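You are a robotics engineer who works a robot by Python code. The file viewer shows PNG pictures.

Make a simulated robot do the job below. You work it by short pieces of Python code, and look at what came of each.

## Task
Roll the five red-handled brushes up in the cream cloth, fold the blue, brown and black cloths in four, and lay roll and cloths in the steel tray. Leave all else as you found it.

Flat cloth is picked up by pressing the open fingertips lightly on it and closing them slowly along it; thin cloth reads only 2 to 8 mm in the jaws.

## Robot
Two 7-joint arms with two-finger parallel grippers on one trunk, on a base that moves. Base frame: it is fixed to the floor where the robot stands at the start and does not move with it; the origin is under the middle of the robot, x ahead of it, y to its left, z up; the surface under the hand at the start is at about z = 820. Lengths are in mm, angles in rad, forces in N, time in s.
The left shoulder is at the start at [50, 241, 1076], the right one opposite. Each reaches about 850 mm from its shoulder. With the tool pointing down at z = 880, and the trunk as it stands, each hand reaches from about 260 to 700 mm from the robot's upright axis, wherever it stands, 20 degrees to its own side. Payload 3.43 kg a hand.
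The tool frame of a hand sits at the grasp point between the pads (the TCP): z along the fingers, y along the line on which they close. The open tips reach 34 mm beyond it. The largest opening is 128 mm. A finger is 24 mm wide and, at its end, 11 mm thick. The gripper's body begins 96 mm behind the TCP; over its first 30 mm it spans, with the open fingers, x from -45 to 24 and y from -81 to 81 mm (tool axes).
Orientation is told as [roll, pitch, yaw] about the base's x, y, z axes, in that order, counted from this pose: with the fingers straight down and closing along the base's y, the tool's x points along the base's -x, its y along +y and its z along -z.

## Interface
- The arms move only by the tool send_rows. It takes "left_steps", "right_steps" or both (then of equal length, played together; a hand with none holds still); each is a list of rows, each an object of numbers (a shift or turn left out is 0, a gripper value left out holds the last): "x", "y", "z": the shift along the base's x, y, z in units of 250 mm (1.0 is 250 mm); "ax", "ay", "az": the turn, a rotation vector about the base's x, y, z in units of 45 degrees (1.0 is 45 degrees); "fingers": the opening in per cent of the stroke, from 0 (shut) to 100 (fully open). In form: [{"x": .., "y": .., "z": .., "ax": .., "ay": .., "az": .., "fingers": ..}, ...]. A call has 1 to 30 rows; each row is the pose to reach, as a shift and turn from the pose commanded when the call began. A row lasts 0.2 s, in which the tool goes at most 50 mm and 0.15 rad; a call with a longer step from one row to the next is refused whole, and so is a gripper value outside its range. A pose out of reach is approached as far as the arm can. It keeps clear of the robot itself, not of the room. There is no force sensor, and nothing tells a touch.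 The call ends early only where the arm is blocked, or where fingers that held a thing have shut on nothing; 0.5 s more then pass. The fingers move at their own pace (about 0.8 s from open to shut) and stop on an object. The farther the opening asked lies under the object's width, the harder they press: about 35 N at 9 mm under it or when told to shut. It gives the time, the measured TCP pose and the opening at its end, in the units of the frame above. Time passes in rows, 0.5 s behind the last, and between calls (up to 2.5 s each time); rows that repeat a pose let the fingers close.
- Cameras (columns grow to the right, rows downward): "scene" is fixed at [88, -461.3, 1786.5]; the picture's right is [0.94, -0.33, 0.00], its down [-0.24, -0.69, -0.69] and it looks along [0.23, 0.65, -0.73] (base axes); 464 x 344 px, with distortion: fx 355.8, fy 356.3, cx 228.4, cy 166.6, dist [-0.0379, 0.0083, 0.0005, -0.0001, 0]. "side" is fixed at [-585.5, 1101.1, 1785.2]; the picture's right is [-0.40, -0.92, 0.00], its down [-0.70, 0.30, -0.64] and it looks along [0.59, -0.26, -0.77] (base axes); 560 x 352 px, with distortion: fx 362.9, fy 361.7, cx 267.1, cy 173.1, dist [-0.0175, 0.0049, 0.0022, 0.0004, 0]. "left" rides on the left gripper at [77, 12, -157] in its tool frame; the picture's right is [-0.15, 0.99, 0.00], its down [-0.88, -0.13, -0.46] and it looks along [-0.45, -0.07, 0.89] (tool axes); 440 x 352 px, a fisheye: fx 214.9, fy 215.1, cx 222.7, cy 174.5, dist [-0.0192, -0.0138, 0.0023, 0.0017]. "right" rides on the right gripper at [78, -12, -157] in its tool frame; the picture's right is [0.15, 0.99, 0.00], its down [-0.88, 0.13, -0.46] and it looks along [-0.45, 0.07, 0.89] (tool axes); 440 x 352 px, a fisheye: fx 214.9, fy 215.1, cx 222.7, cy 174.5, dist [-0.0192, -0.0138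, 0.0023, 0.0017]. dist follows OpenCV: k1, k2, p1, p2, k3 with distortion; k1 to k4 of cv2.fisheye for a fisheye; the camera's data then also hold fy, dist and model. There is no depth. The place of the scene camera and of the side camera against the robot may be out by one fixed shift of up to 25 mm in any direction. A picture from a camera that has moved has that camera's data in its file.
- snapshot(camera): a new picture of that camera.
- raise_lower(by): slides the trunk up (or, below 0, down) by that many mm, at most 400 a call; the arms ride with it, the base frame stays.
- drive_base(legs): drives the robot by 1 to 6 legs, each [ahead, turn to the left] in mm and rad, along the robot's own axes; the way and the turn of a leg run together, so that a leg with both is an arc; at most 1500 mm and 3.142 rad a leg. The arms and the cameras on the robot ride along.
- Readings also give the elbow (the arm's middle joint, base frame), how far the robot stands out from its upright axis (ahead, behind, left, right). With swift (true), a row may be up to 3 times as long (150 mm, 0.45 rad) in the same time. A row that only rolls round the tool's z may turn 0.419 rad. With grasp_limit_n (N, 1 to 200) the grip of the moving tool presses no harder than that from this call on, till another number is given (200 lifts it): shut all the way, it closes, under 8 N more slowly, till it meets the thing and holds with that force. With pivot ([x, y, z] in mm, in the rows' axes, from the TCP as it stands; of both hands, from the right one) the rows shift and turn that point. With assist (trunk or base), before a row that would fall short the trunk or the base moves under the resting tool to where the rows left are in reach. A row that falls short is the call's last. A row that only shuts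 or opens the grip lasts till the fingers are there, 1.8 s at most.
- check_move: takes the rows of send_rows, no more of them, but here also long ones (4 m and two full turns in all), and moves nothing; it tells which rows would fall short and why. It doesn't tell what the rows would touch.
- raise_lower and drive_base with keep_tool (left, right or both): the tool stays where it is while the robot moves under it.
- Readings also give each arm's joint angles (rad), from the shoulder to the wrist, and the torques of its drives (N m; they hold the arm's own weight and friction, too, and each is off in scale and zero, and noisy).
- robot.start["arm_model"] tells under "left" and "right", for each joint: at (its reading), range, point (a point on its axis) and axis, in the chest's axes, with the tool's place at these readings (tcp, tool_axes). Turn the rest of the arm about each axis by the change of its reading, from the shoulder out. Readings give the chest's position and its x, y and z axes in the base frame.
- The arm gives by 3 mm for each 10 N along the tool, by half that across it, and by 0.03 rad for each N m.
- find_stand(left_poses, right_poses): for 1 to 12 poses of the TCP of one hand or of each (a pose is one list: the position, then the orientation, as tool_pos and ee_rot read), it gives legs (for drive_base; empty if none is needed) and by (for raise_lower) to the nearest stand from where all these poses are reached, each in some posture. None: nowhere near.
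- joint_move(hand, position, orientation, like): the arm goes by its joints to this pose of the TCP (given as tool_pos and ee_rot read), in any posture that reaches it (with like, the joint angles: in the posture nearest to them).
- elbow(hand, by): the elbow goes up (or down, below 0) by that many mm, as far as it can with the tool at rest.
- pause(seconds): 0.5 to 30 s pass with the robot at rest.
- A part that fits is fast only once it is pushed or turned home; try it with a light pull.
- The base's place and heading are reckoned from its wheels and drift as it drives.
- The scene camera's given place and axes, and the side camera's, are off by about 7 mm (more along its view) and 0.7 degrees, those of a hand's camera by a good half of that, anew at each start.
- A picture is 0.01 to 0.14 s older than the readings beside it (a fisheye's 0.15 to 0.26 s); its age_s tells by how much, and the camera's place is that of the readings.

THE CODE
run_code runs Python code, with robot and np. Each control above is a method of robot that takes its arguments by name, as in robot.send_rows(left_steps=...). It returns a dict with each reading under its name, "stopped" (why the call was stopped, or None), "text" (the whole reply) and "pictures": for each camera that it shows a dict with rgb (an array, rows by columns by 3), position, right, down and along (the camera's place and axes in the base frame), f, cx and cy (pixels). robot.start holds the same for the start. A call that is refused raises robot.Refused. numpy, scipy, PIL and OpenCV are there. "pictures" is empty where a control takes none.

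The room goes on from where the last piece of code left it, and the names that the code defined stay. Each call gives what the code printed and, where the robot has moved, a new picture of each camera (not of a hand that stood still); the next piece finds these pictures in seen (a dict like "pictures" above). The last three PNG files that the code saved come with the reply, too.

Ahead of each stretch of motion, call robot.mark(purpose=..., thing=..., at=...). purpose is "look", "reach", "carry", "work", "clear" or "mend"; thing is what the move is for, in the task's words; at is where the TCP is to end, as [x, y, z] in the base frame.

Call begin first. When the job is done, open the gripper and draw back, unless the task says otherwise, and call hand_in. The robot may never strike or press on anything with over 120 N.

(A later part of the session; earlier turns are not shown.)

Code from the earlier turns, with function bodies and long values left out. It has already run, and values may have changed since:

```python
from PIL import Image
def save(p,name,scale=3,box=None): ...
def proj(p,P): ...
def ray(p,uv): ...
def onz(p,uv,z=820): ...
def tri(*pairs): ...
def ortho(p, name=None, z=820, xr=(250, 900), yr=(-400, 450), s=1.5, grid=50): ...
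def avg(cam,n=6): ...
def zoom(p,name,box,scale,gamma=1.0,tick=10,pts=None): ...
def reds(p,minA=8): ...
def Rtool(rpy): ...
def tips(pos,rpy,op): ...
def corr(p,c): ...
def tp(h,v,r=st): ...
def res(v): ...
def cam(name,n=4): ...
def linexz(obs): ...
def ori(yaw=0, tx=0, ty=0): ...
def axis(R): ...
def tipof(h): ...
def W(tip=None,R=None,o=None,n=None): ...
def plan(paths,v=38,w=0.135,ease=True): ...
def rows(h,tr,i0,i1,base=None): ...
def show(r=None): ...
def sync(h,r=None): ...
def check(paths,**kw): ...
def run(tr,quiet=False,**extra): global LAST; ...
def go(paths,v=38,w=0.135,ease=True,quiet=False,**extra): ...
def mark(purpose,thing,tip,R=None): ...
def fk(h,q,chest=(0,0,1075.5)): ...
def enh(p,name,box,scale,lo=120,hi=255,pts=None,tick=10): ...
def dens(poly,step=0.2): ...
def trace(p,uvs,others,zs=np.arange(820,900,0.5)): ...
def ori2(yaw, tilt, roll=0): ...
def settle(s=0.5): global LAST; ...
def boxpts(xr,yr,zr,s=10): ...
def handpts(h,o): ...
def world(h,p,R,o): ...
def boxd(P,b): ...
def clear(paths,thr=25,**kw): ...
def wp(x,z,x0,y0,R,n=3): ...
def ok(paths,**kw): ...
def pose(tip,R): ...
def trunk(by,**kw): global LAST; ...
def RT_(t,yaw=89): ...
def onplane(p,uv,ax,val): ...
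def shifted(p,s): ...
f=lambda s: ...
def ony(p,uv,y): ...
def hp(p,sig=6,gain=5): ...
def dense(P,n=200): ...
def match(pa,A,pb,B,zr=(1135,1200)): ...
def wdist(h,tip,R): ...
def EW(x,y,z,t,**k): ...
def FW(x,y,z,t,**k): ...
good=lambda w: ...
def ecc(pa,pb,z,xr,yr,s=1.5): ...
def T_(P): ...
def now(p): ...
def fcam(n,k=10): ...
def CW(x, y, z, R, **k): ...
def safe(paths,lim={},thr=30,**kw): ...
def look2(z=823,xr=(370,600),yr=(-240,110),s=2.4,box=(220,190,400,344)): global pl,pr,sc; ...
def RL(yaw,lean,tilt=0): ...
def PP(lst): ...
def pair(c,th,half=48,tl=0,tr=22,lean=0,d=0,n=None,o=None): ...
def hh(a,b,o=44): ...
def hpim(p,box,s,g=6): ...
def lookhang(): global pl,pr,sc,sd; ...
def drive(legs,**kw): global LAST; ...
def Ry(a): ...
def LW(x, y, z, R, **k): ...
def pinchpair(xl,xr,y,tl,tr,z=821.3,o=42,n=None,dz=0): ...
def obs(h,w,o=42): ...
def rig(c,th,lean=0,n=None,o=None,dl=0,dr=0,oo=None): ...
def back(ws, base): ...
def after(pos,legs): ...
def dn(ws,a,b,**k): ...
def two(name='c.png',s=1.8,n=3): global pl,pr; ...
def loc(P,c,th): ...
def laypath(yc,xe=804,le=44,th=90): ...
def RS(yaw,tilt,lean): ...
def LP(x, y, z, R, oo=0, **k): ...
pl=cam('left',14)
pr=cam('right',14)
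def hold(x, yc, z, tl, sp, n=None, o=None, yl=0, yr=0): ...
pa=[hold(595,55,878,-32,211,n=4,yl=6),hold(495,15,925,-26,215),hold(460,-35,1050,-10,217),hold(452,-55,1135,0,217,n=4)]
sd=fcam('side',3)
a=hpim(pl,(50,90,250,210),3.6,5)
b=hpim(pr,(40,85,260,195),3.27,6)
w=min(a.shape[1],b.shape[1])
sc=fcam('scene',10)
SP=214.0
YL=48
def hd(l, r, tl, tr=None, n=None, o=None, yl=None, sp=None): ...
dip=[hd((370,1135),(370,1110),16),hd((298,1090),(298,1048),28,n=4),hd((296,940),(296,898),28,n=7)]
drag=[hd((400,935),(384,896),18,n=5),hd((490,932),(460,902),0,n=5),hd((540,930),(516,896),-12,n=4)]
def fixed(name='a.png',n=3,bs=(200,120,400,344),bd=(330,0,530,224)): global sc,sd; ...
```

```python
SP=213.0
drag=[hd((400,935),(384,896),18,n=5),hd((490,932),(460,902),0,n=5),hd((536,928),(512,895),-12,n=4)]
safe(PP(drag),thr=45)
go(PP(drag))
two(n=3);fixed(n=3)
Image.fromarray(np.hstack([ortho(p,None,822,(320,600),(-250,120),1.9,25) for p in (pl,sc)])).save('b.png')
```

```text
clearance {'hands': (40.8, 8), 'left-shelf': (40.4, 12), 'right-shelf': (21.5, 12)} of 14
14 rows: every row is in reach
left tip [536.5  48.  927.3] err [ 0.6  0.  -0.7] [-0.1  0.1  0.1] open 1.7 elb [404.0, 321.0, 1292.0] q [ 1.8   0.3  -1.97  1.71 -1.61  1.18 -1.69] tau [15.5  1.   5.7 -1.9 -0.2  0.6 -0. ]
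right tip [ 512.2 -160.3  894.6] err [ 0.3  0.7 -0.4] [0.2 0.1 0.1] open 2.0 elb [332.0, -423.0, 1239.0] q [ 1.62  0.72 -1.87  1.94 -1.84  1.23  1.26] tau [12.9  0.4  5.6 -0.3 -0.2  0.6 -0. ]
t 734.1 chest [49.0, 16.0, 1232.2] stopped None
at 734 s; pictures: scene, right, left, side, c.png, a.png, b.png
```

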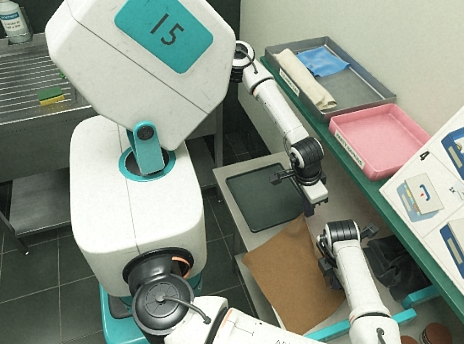

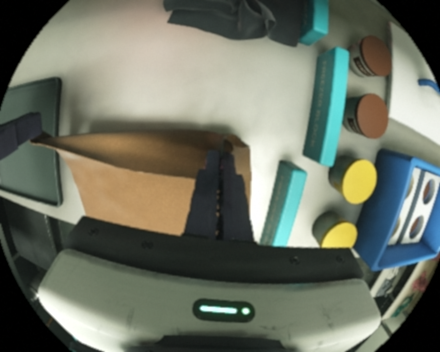

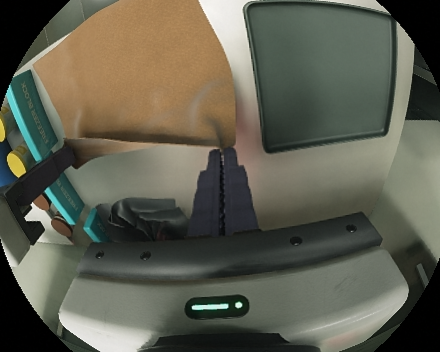

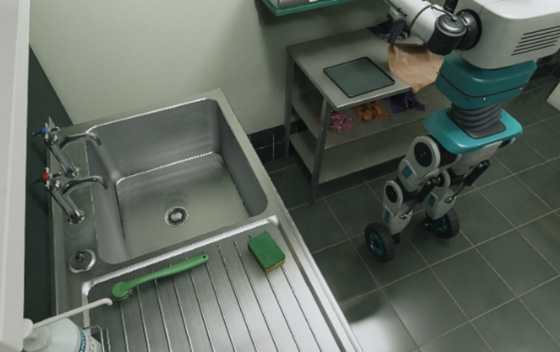

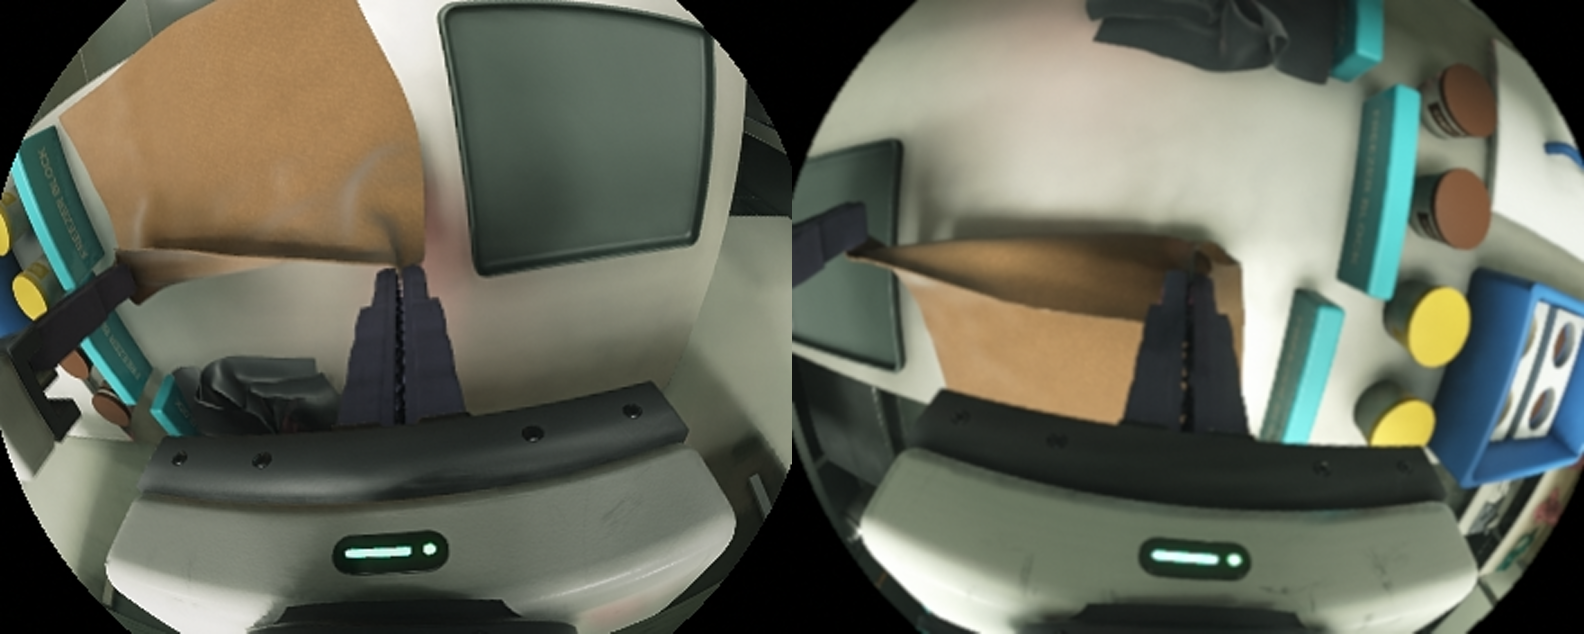

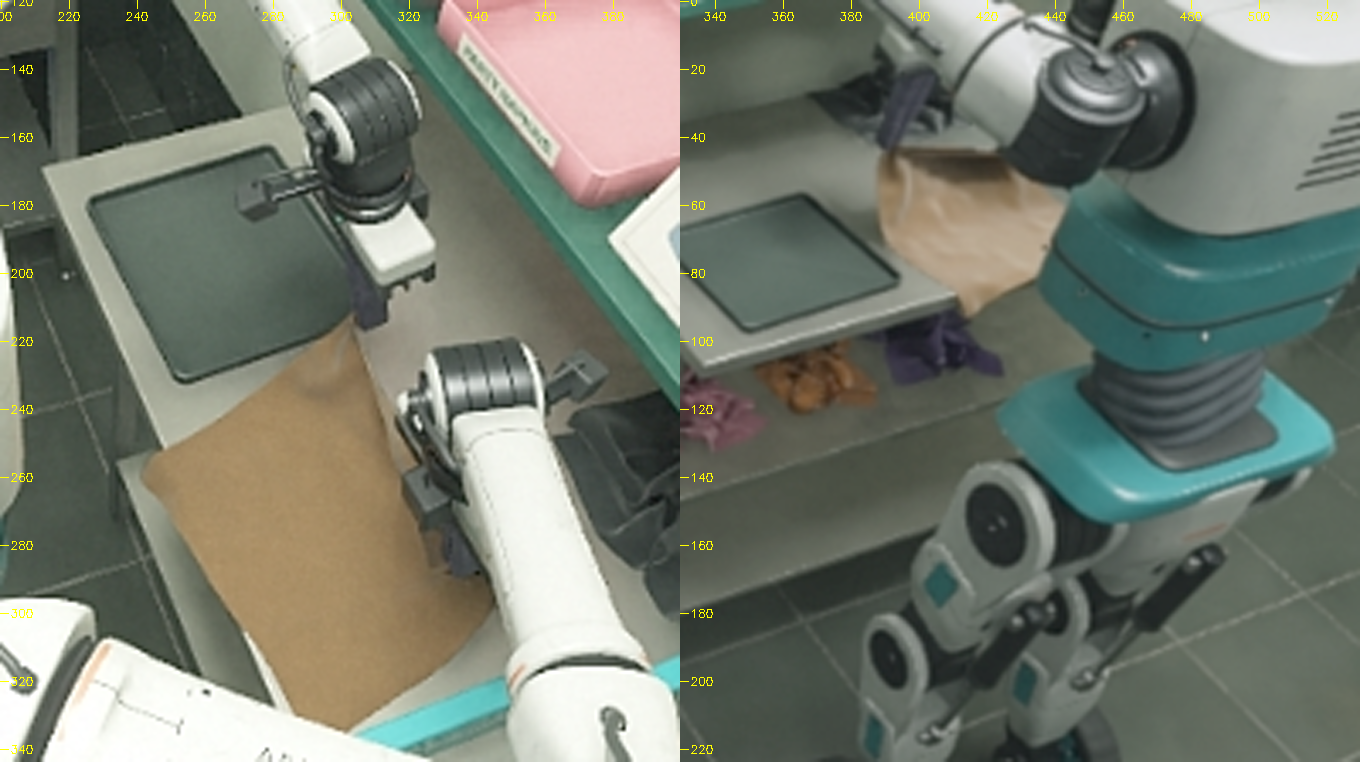

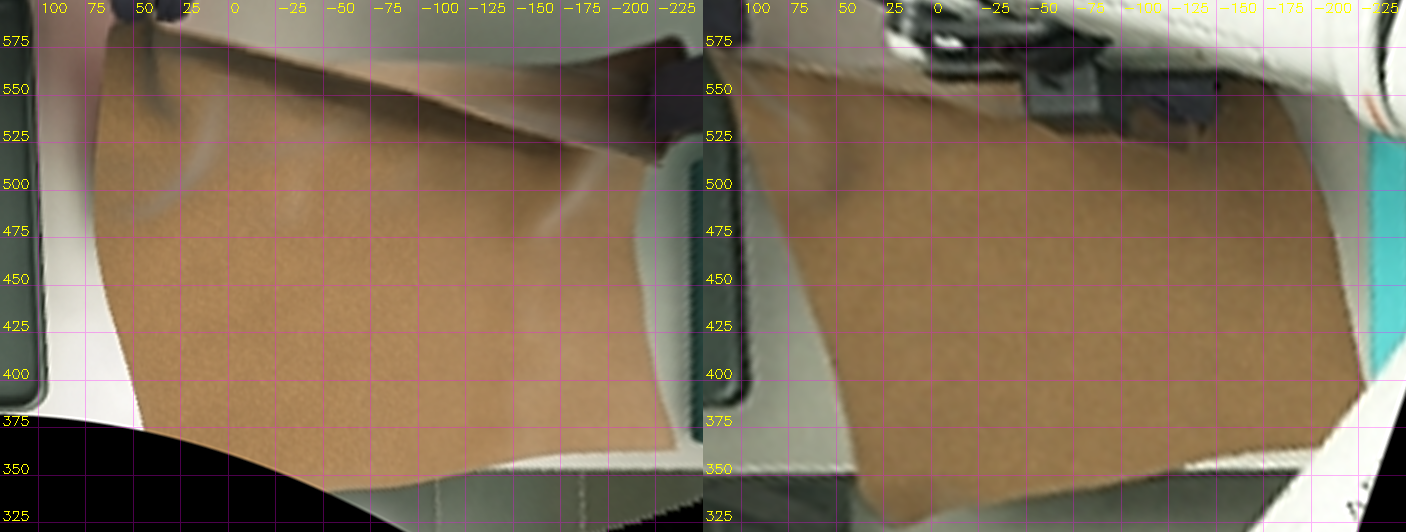

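```python
d2=[hd((582,922),(522,890),-26,-17,n=6,yl=50)]
safe(PP(d2),thr=45)
go(PP(d2))
two(n=3);fixed(n=3)
Image.fromarray(np.hstack([ortho(p,None,822,(320,600),(-250,120),1.9,25) for p in (pl,sc)])).save('b.png')
```

```text
clearance {'hands': (34.0, 5), 'left-shelf': (42.2, 3), 'right-shelf': (27.0, 0)} of 6
6 rows: every row is in reach
left tip [582.3  49.6 921.7] err [ 0.4 -0.3 -0.3] [-0.3  0.2  0.2] open 1.7 elb [405.0, 317.0, 1291.0] q [ 1.8   0.28 -2.05  1.76 -1.92  1.11 -1.49] tau [16.   0.2  5.9 -1.9 -0.4  0.4 -0. ]
right tip [ 522.6 -150.9  889.3] err [ 0.5  0.8 -0.7] [ 0.3 -0.  -0. ] open 2.0 elb [336.0, -418.0, 1237.0] q [ 1.62  0.7  -1.91  1.98 -1.96  1.19  1.36] tau [12.8 -0.1  5.9 -0.2 -0.3  0.2  0. ]
t 735.9 chest [49.0, 15.8, 1232.3] stopped None
at 736 s; pictures: scene, right, left, side, c.png, a.png, b.png
```

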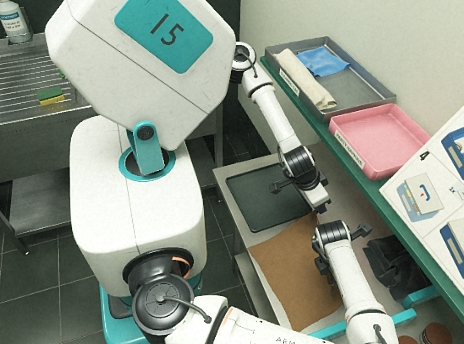

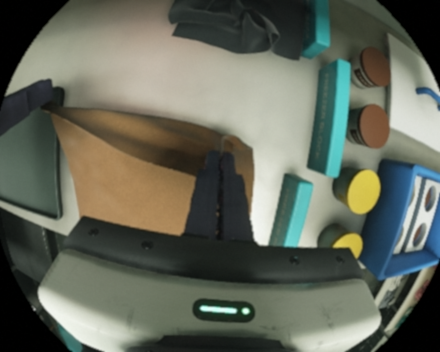

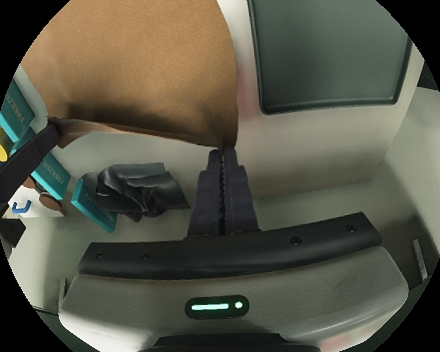

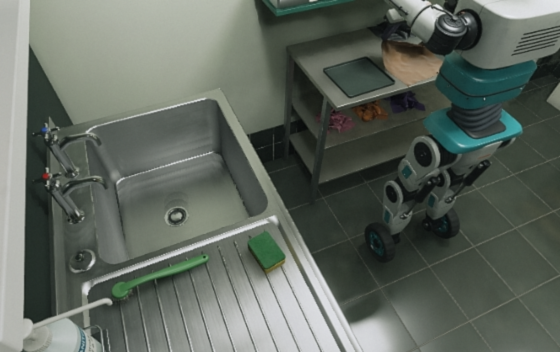

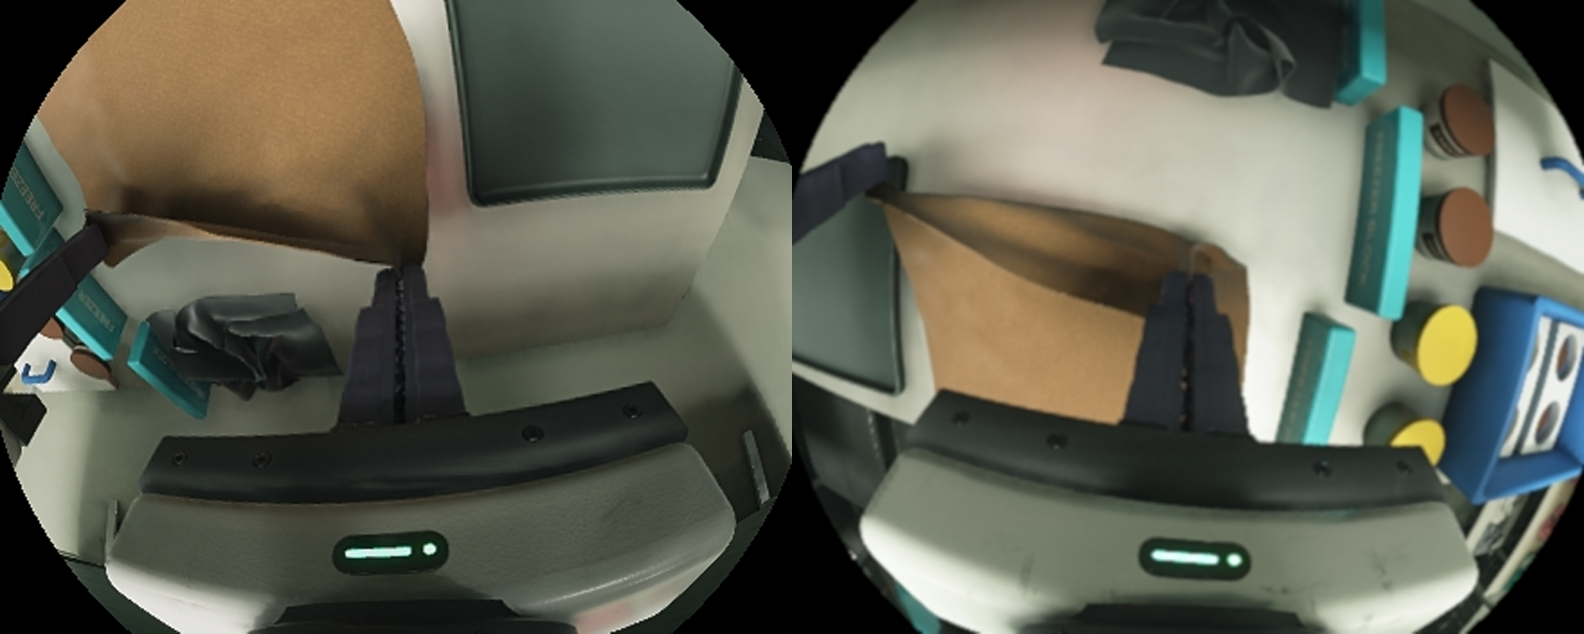

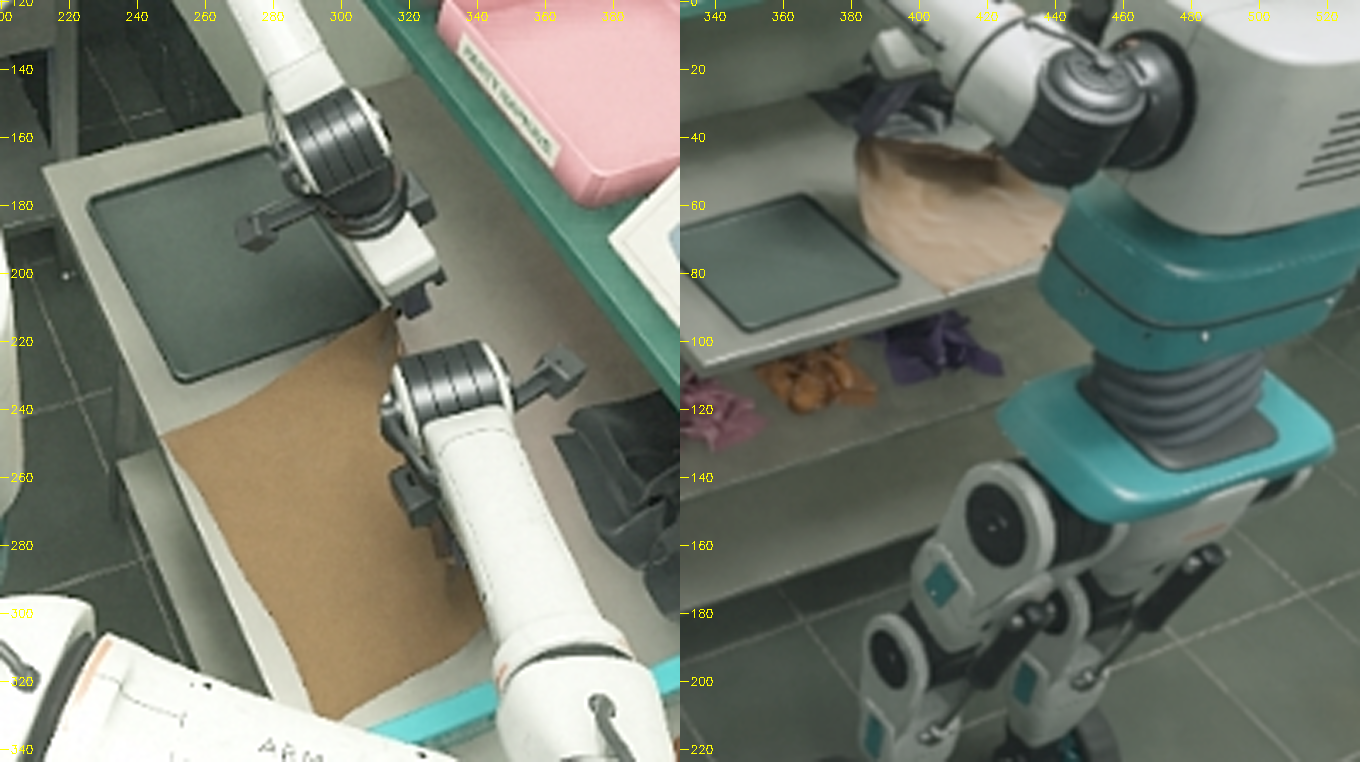

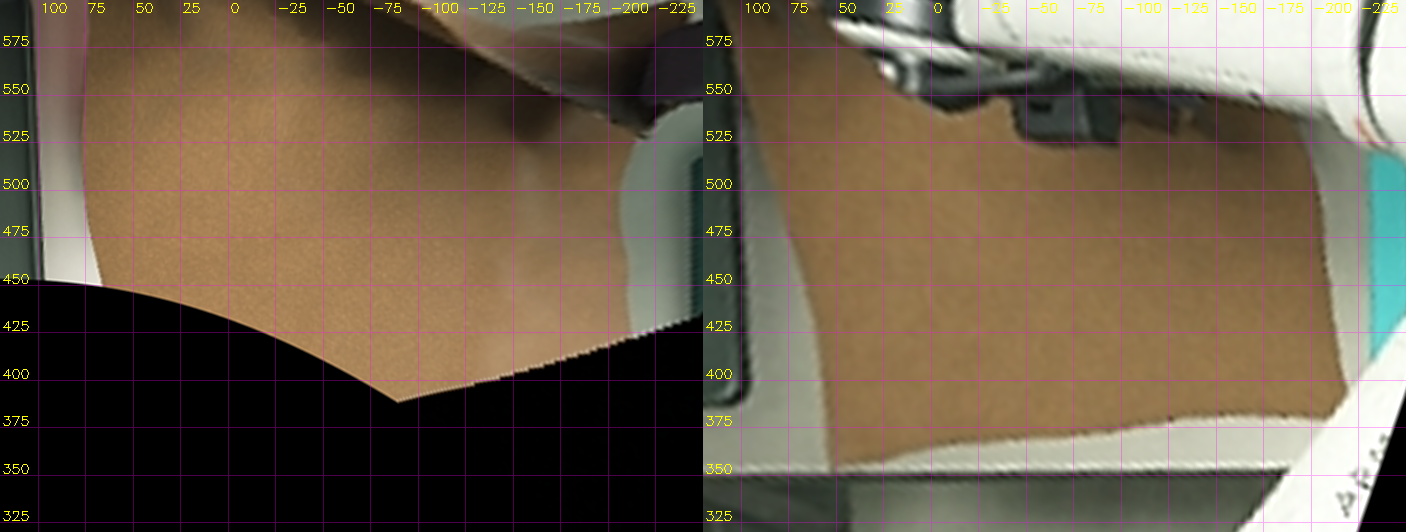

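```python
ret=[hd((597,921),(524,889),-31,-17,n=3,yl=51),hd((560,936),(523,887),-22,-17,n=3,yl=49),hd((510,946),(519,884),-14,-16,n=3,yl=46),hd((455,927),(496,880),-12,-16,n=4,yl=42),hd((412,885),(476,862),-12,-18,n=4,yl=38),hd((397,852),(467,846),-12,-20,n=4,yl=37)]
safe(PP(ret),thr=45)
mark('work','brown cloth',(380,35,828),ret[-1][0]['R'])
go(PP(ret))
two(n=3);fixed(n=3)
Image.fromarray(np.hstack([ortho(p,None,824,(330,580),(-250,110),2.0,25) for p in (pl,pr)])).save('b.png')
```

```text
clearance {'hands': (29.5, 2), 'left-shelf': (44.2, 3), 'left-table': (29.5, 20), 'right-shelf': (33.1, 2), 'right-table': (21.9, 20)} of 21
21 rows: every row is in reach
left tip [398.4  36.4 852.4] err [ 1.4 -0.4  0.3] [-0.4 -0.1  0. ] open 1.7 elb [413.0, 291.0, 1262.0] q [ 1.7   0.2  -2.1   2.09 -1.93  1.15 -1.12] tau [11.8  0.4  3.9  1.2  0.6  0.8 -0. ]
right tip [ 466.1 -162.5  845.1] err [-0.7  1.4 -0.8] [0.4 0.4 0.1] open 2.2 elb [318.0, -438.0, 1210.0] q [ 1.51  0.78 -2.    2.17 -2.25  1.18  1.57] tau [11.9  2.4  5.  -0.3 -0.8  1.   0.1]
t 740.5 chest [48.9, 15.9, 1231.6] stopped None
at 741 s; pictures: scene, right, left, side, c.png, a.png, b.png
```

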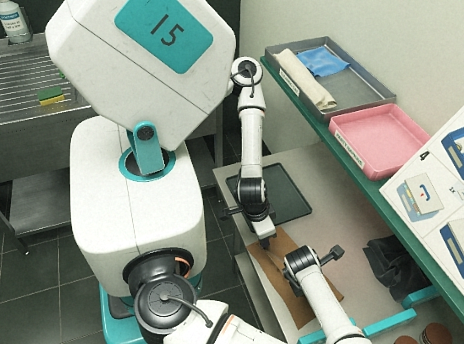

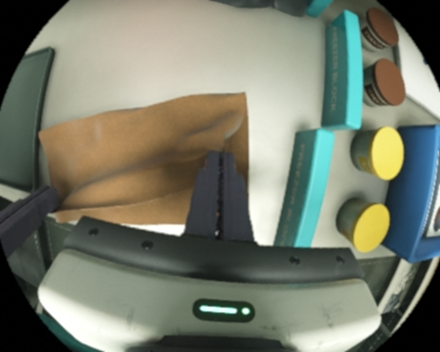

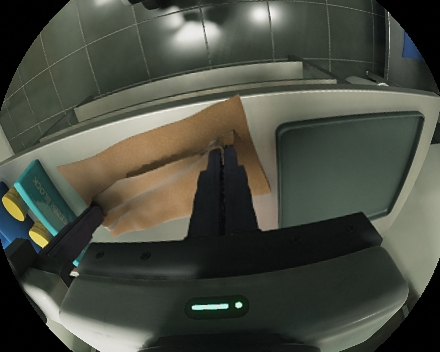

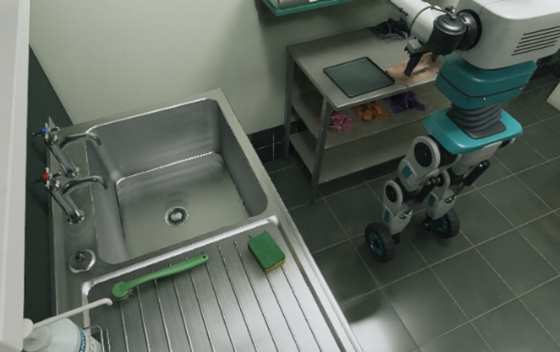

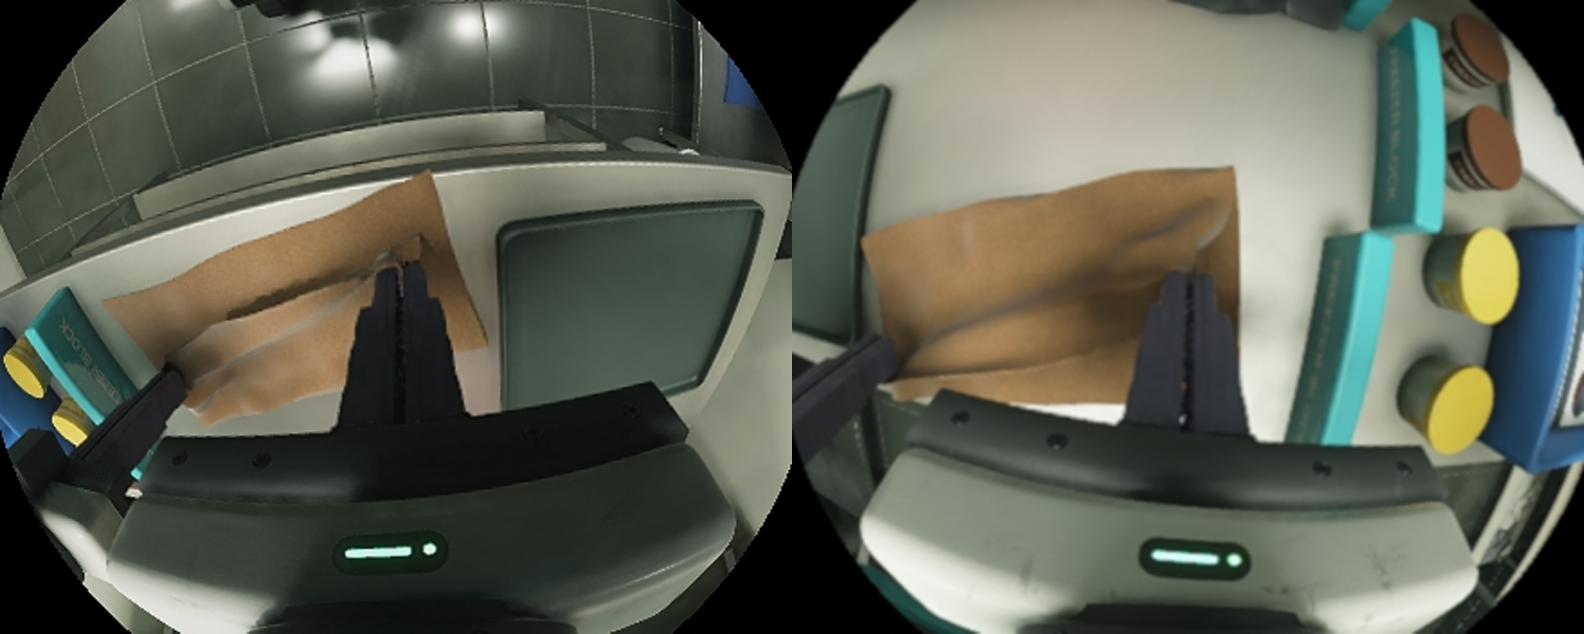

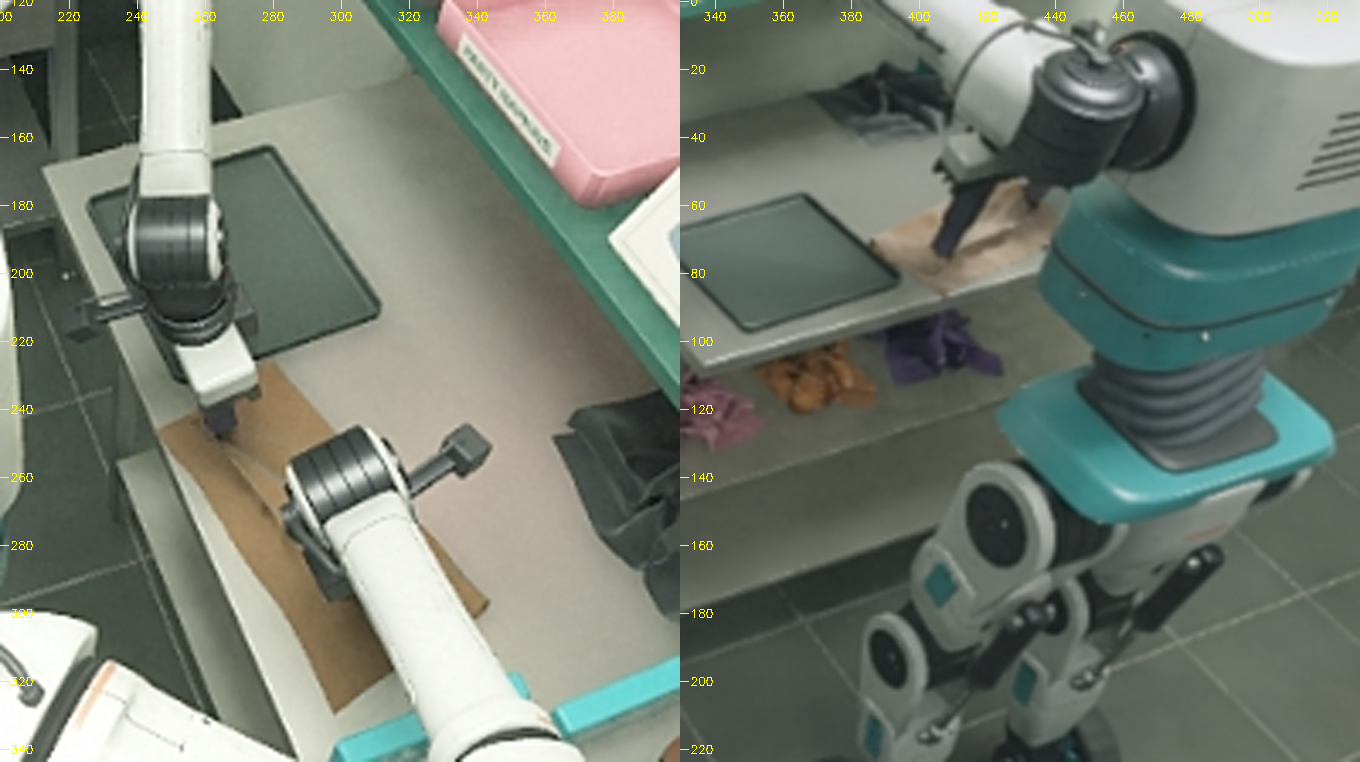

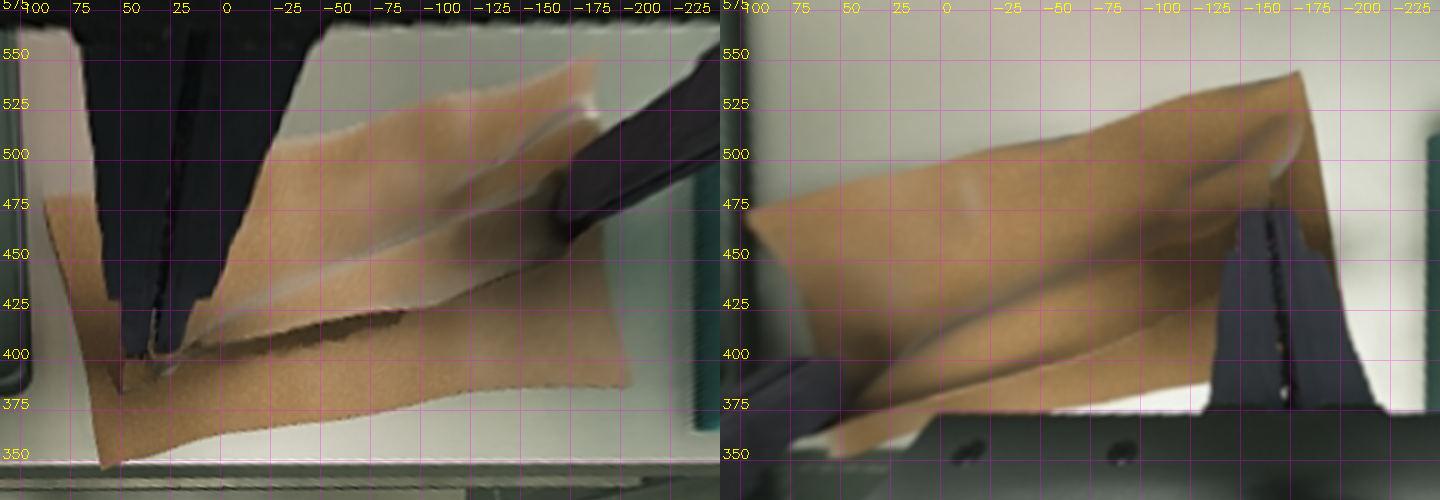

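```python
SP=212.0
ret=[hd((385,848),(438,850),-11,-16,n=4,yl=38),hd((371,838),(408,838),-10,-13,n=5,yl=39)]
safe(PP(ret),thr=45)
go(PP(ret))
two(n=4);fixed(n=3)
Image.fromarray(np.hstack([ortho(p,None,824,(330,580),(-250,110),2.0,25) for p in (pl,pr)])).save('b.png')
```

```text
clearance {'hands': (33.9, 0), 'left-table': (15.9, 8), 'right-table': (15.3, 8)} of 9
9 rows: every row is in reach
left tip [371.9  39.  837.6] err [ 0.8  0.2 -0.4] [-0.3 -0.1  0.1] open 1.7 elb [414.0, 287.0, 1250.0] q [ 1.66  0.18 -2.12  2.12 -1.96  1.15 -1.07] tau [12.  -0.   4.2  0.8  0.2  0.6  0. ]
right tip [ 408.2 -168.5  838.1] err [0.  1.2 0.1] [-0.1 -0.2  0.3] open 2.0 elb [310.0, -446.0, 1209.0] q [ 1.51  0.82 -2.03  2.28 -2.19  1.22  1.58] tau [10.7  0.6  4.6  1.  -0.2  0.7  0. ]
t 742.6 chest [48.9, 15.9, 1232.2] stopped None
at 743 s; pictures: scene, right, left, side, c.png, a.png, b.png
```

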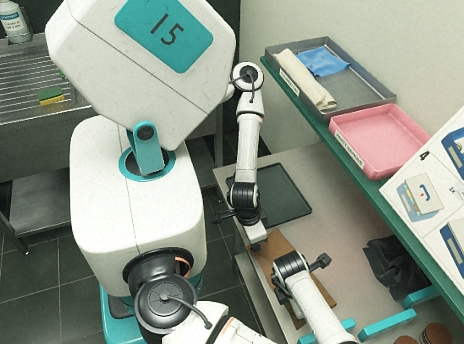

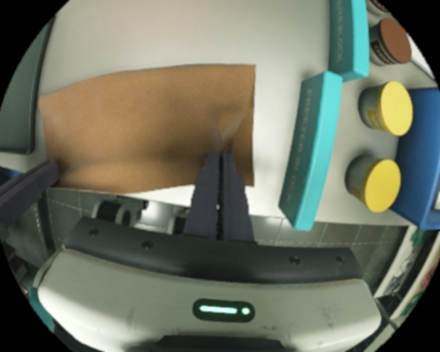

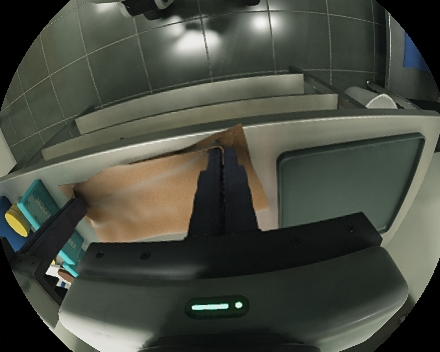

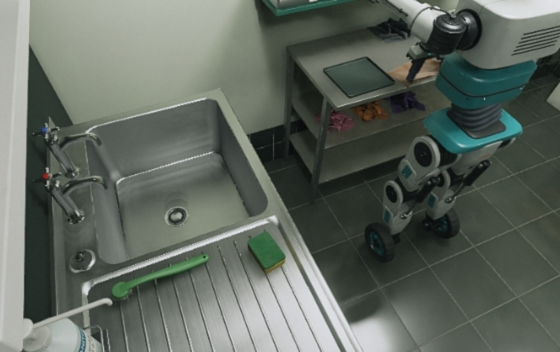

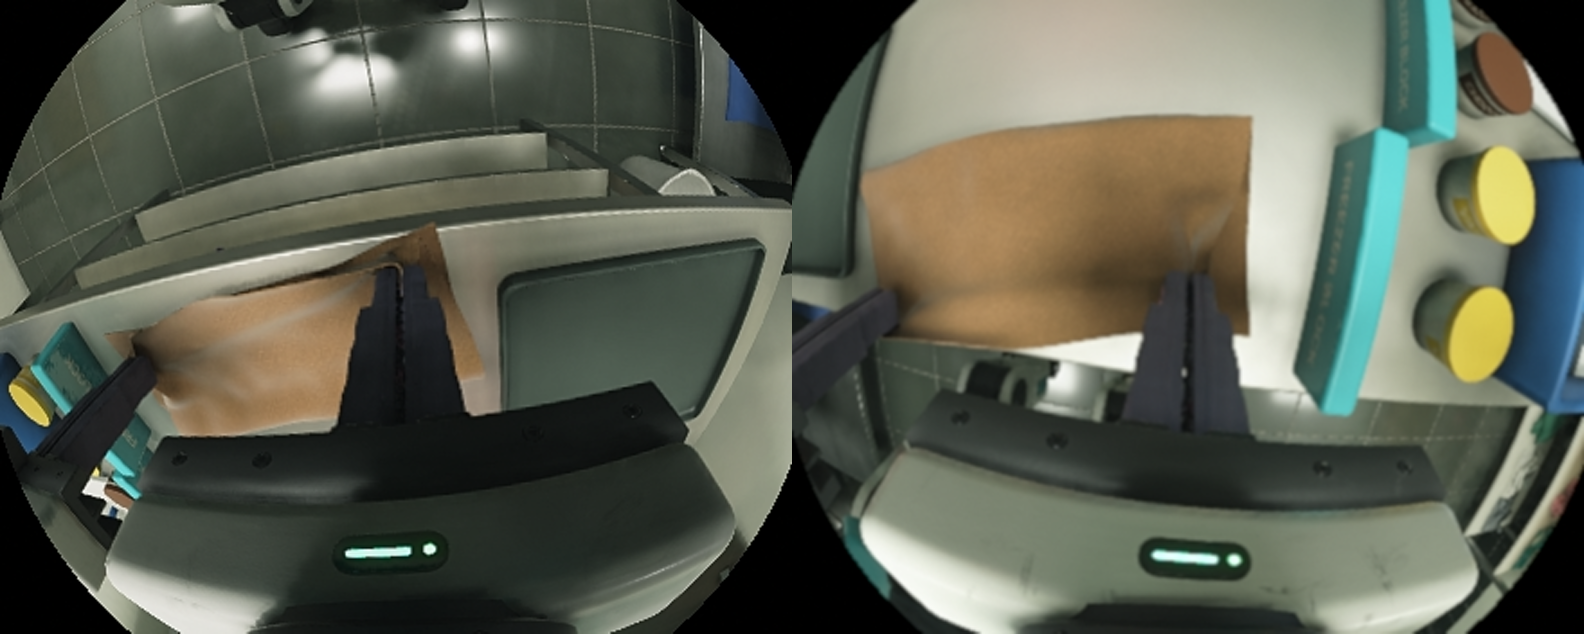

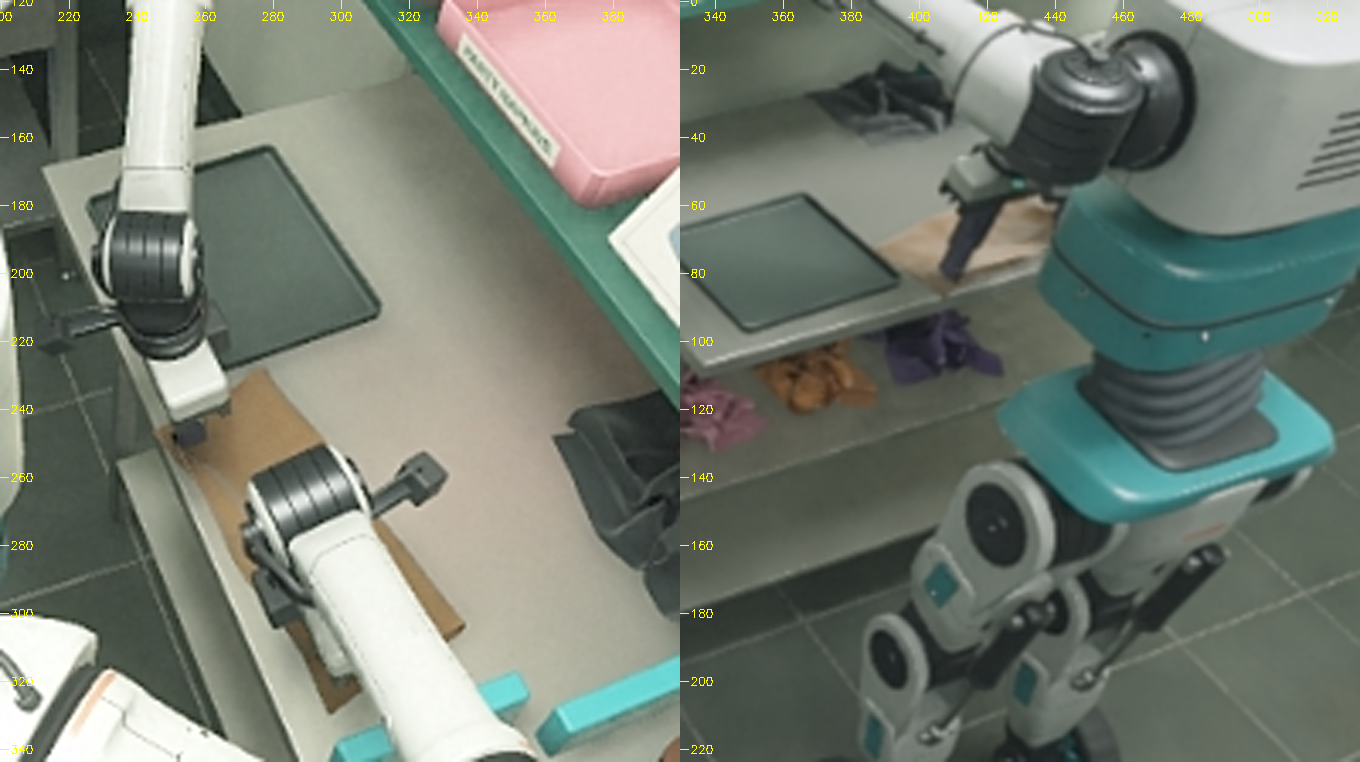

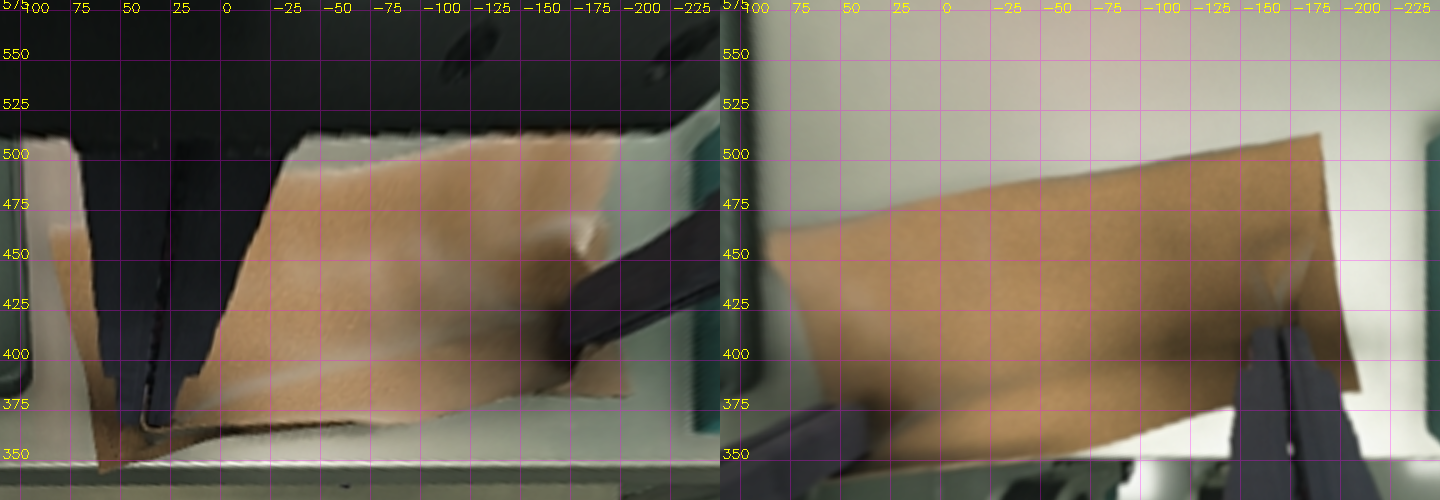

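```python
RLr=ori2(9,-6);RRr=ori2(-171,8)
pa={'left':[W((367,39,827.5),RLr,n=3),W((366,41,827),RLr,o=14,n=3),W((361,68,827),RLr,n=5),W((366,72,848),RLr,n=2),W((400,62,900),ori2(9,0),o=36,n=3)],
    'right':[W((404,-169,828),RRr,n=3),W((404,-171,827.5),RRr,o=14,n=3),W((407,-204,827.5),RRr,n=5),W((407,-206,850),RRr,n=2),W((410,-165,905),ori2(-171,12),o=36,n=3)]}
safe(pa,thr=30)
mark('clear','brown cloth',pa['left'][-1]['tip'],RLr)
go(pa)
two(n=4);fixed(n=3)
Image.fromarray(np.hstack([ortho(p,None,824,(330,560),(-240,110),2.1,25) for p in (pl,pr)])).save('b.png')
```

```text
clearance {'hands': (42.2, 0), 'left-dtray': (8.9, 11), 'left-table': (5.7, 5), 'right-blk1': (9.5, 12), 'right-table': (5.8, 5)} of 16
Traceback (most recent call last):
  File "code259", line 4, in <module>
    safe(pa,thr=30)
    ~~~~^^^^^^^^^^^
  File "code147", line 13, in safe
    assert v>=l,(k,v,i)
           ^^^^
AssertionError: ('left-dtray', 8.9, 11)
at 743 s; pictures: none, as the robot has not moved
```

```python
pa={'left':[W((367,39,827.5),RLr,n=3),W((366,41,827),RLr,o=14,n=3),W((361,66,827),RLr,n=5),W((364,67,848),RLr,n=2),W((400,55,900),ori2(9,0),o=36,n=3)],
    'right':[W((404,-169,828),RRr,n=3),W((404,-171,827.5),RRr,o=14,n=3),W((407,-201,827.5),RRr,n=5),W((407,-201,850),RRr,n=2),W((410,-165,905),ori2(-171,12),o=36,n=3)]}
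safe(pa,thr=30)
mark('clear','brown cloth',pa['left'][-1]['tip'],RLr)
go(pa)
two(n=4);fixed(n=3)
Image.fromarray(np.hstack([ortho(p,None,824,(330,560),(-240,110),2.1,25) for p in (pl,pr)])).save('b.png')
```

```text
clearance {'hands': (42.2, 0), 'left-dtray': (12.7, 11), 'left-table': (5.7, 5), 'right-blk1': (14.0, 10), 'right-table': (5.8, 5)} of 16
16 rows: every row is in reach
left tip [400.4  55.  900. ] err [0.5 0.1 0. ] [-0.1  0.1 -0. ] open 35.6 elb [402.0, 336.0, 1278.0] q [ 1.75  0.35 -1.96  2.01 -1.55  1.2  -1.34] tau [13.   0.6  5.8 -0.7  0.2 -0.   0. ]
right tip [ 409.7 -164.7  904.7] err [-0.2  0.3 -0.3] [-0.1  0.1  0.2] open 36.0 elb [299.0, -458.0, 1248.0] q [ 1.68  0.87 -1.95  2.34 -1.93  1.26  1.34] tau [10.   0.2  5.2  0.2 -0.2 -0.1 -0. ]
t 747.4 chest [48.8, 15.9, 1231.7] stopped None
at 747 s; pictures: scene, right, left, side, c.png, a.png, b.png
```

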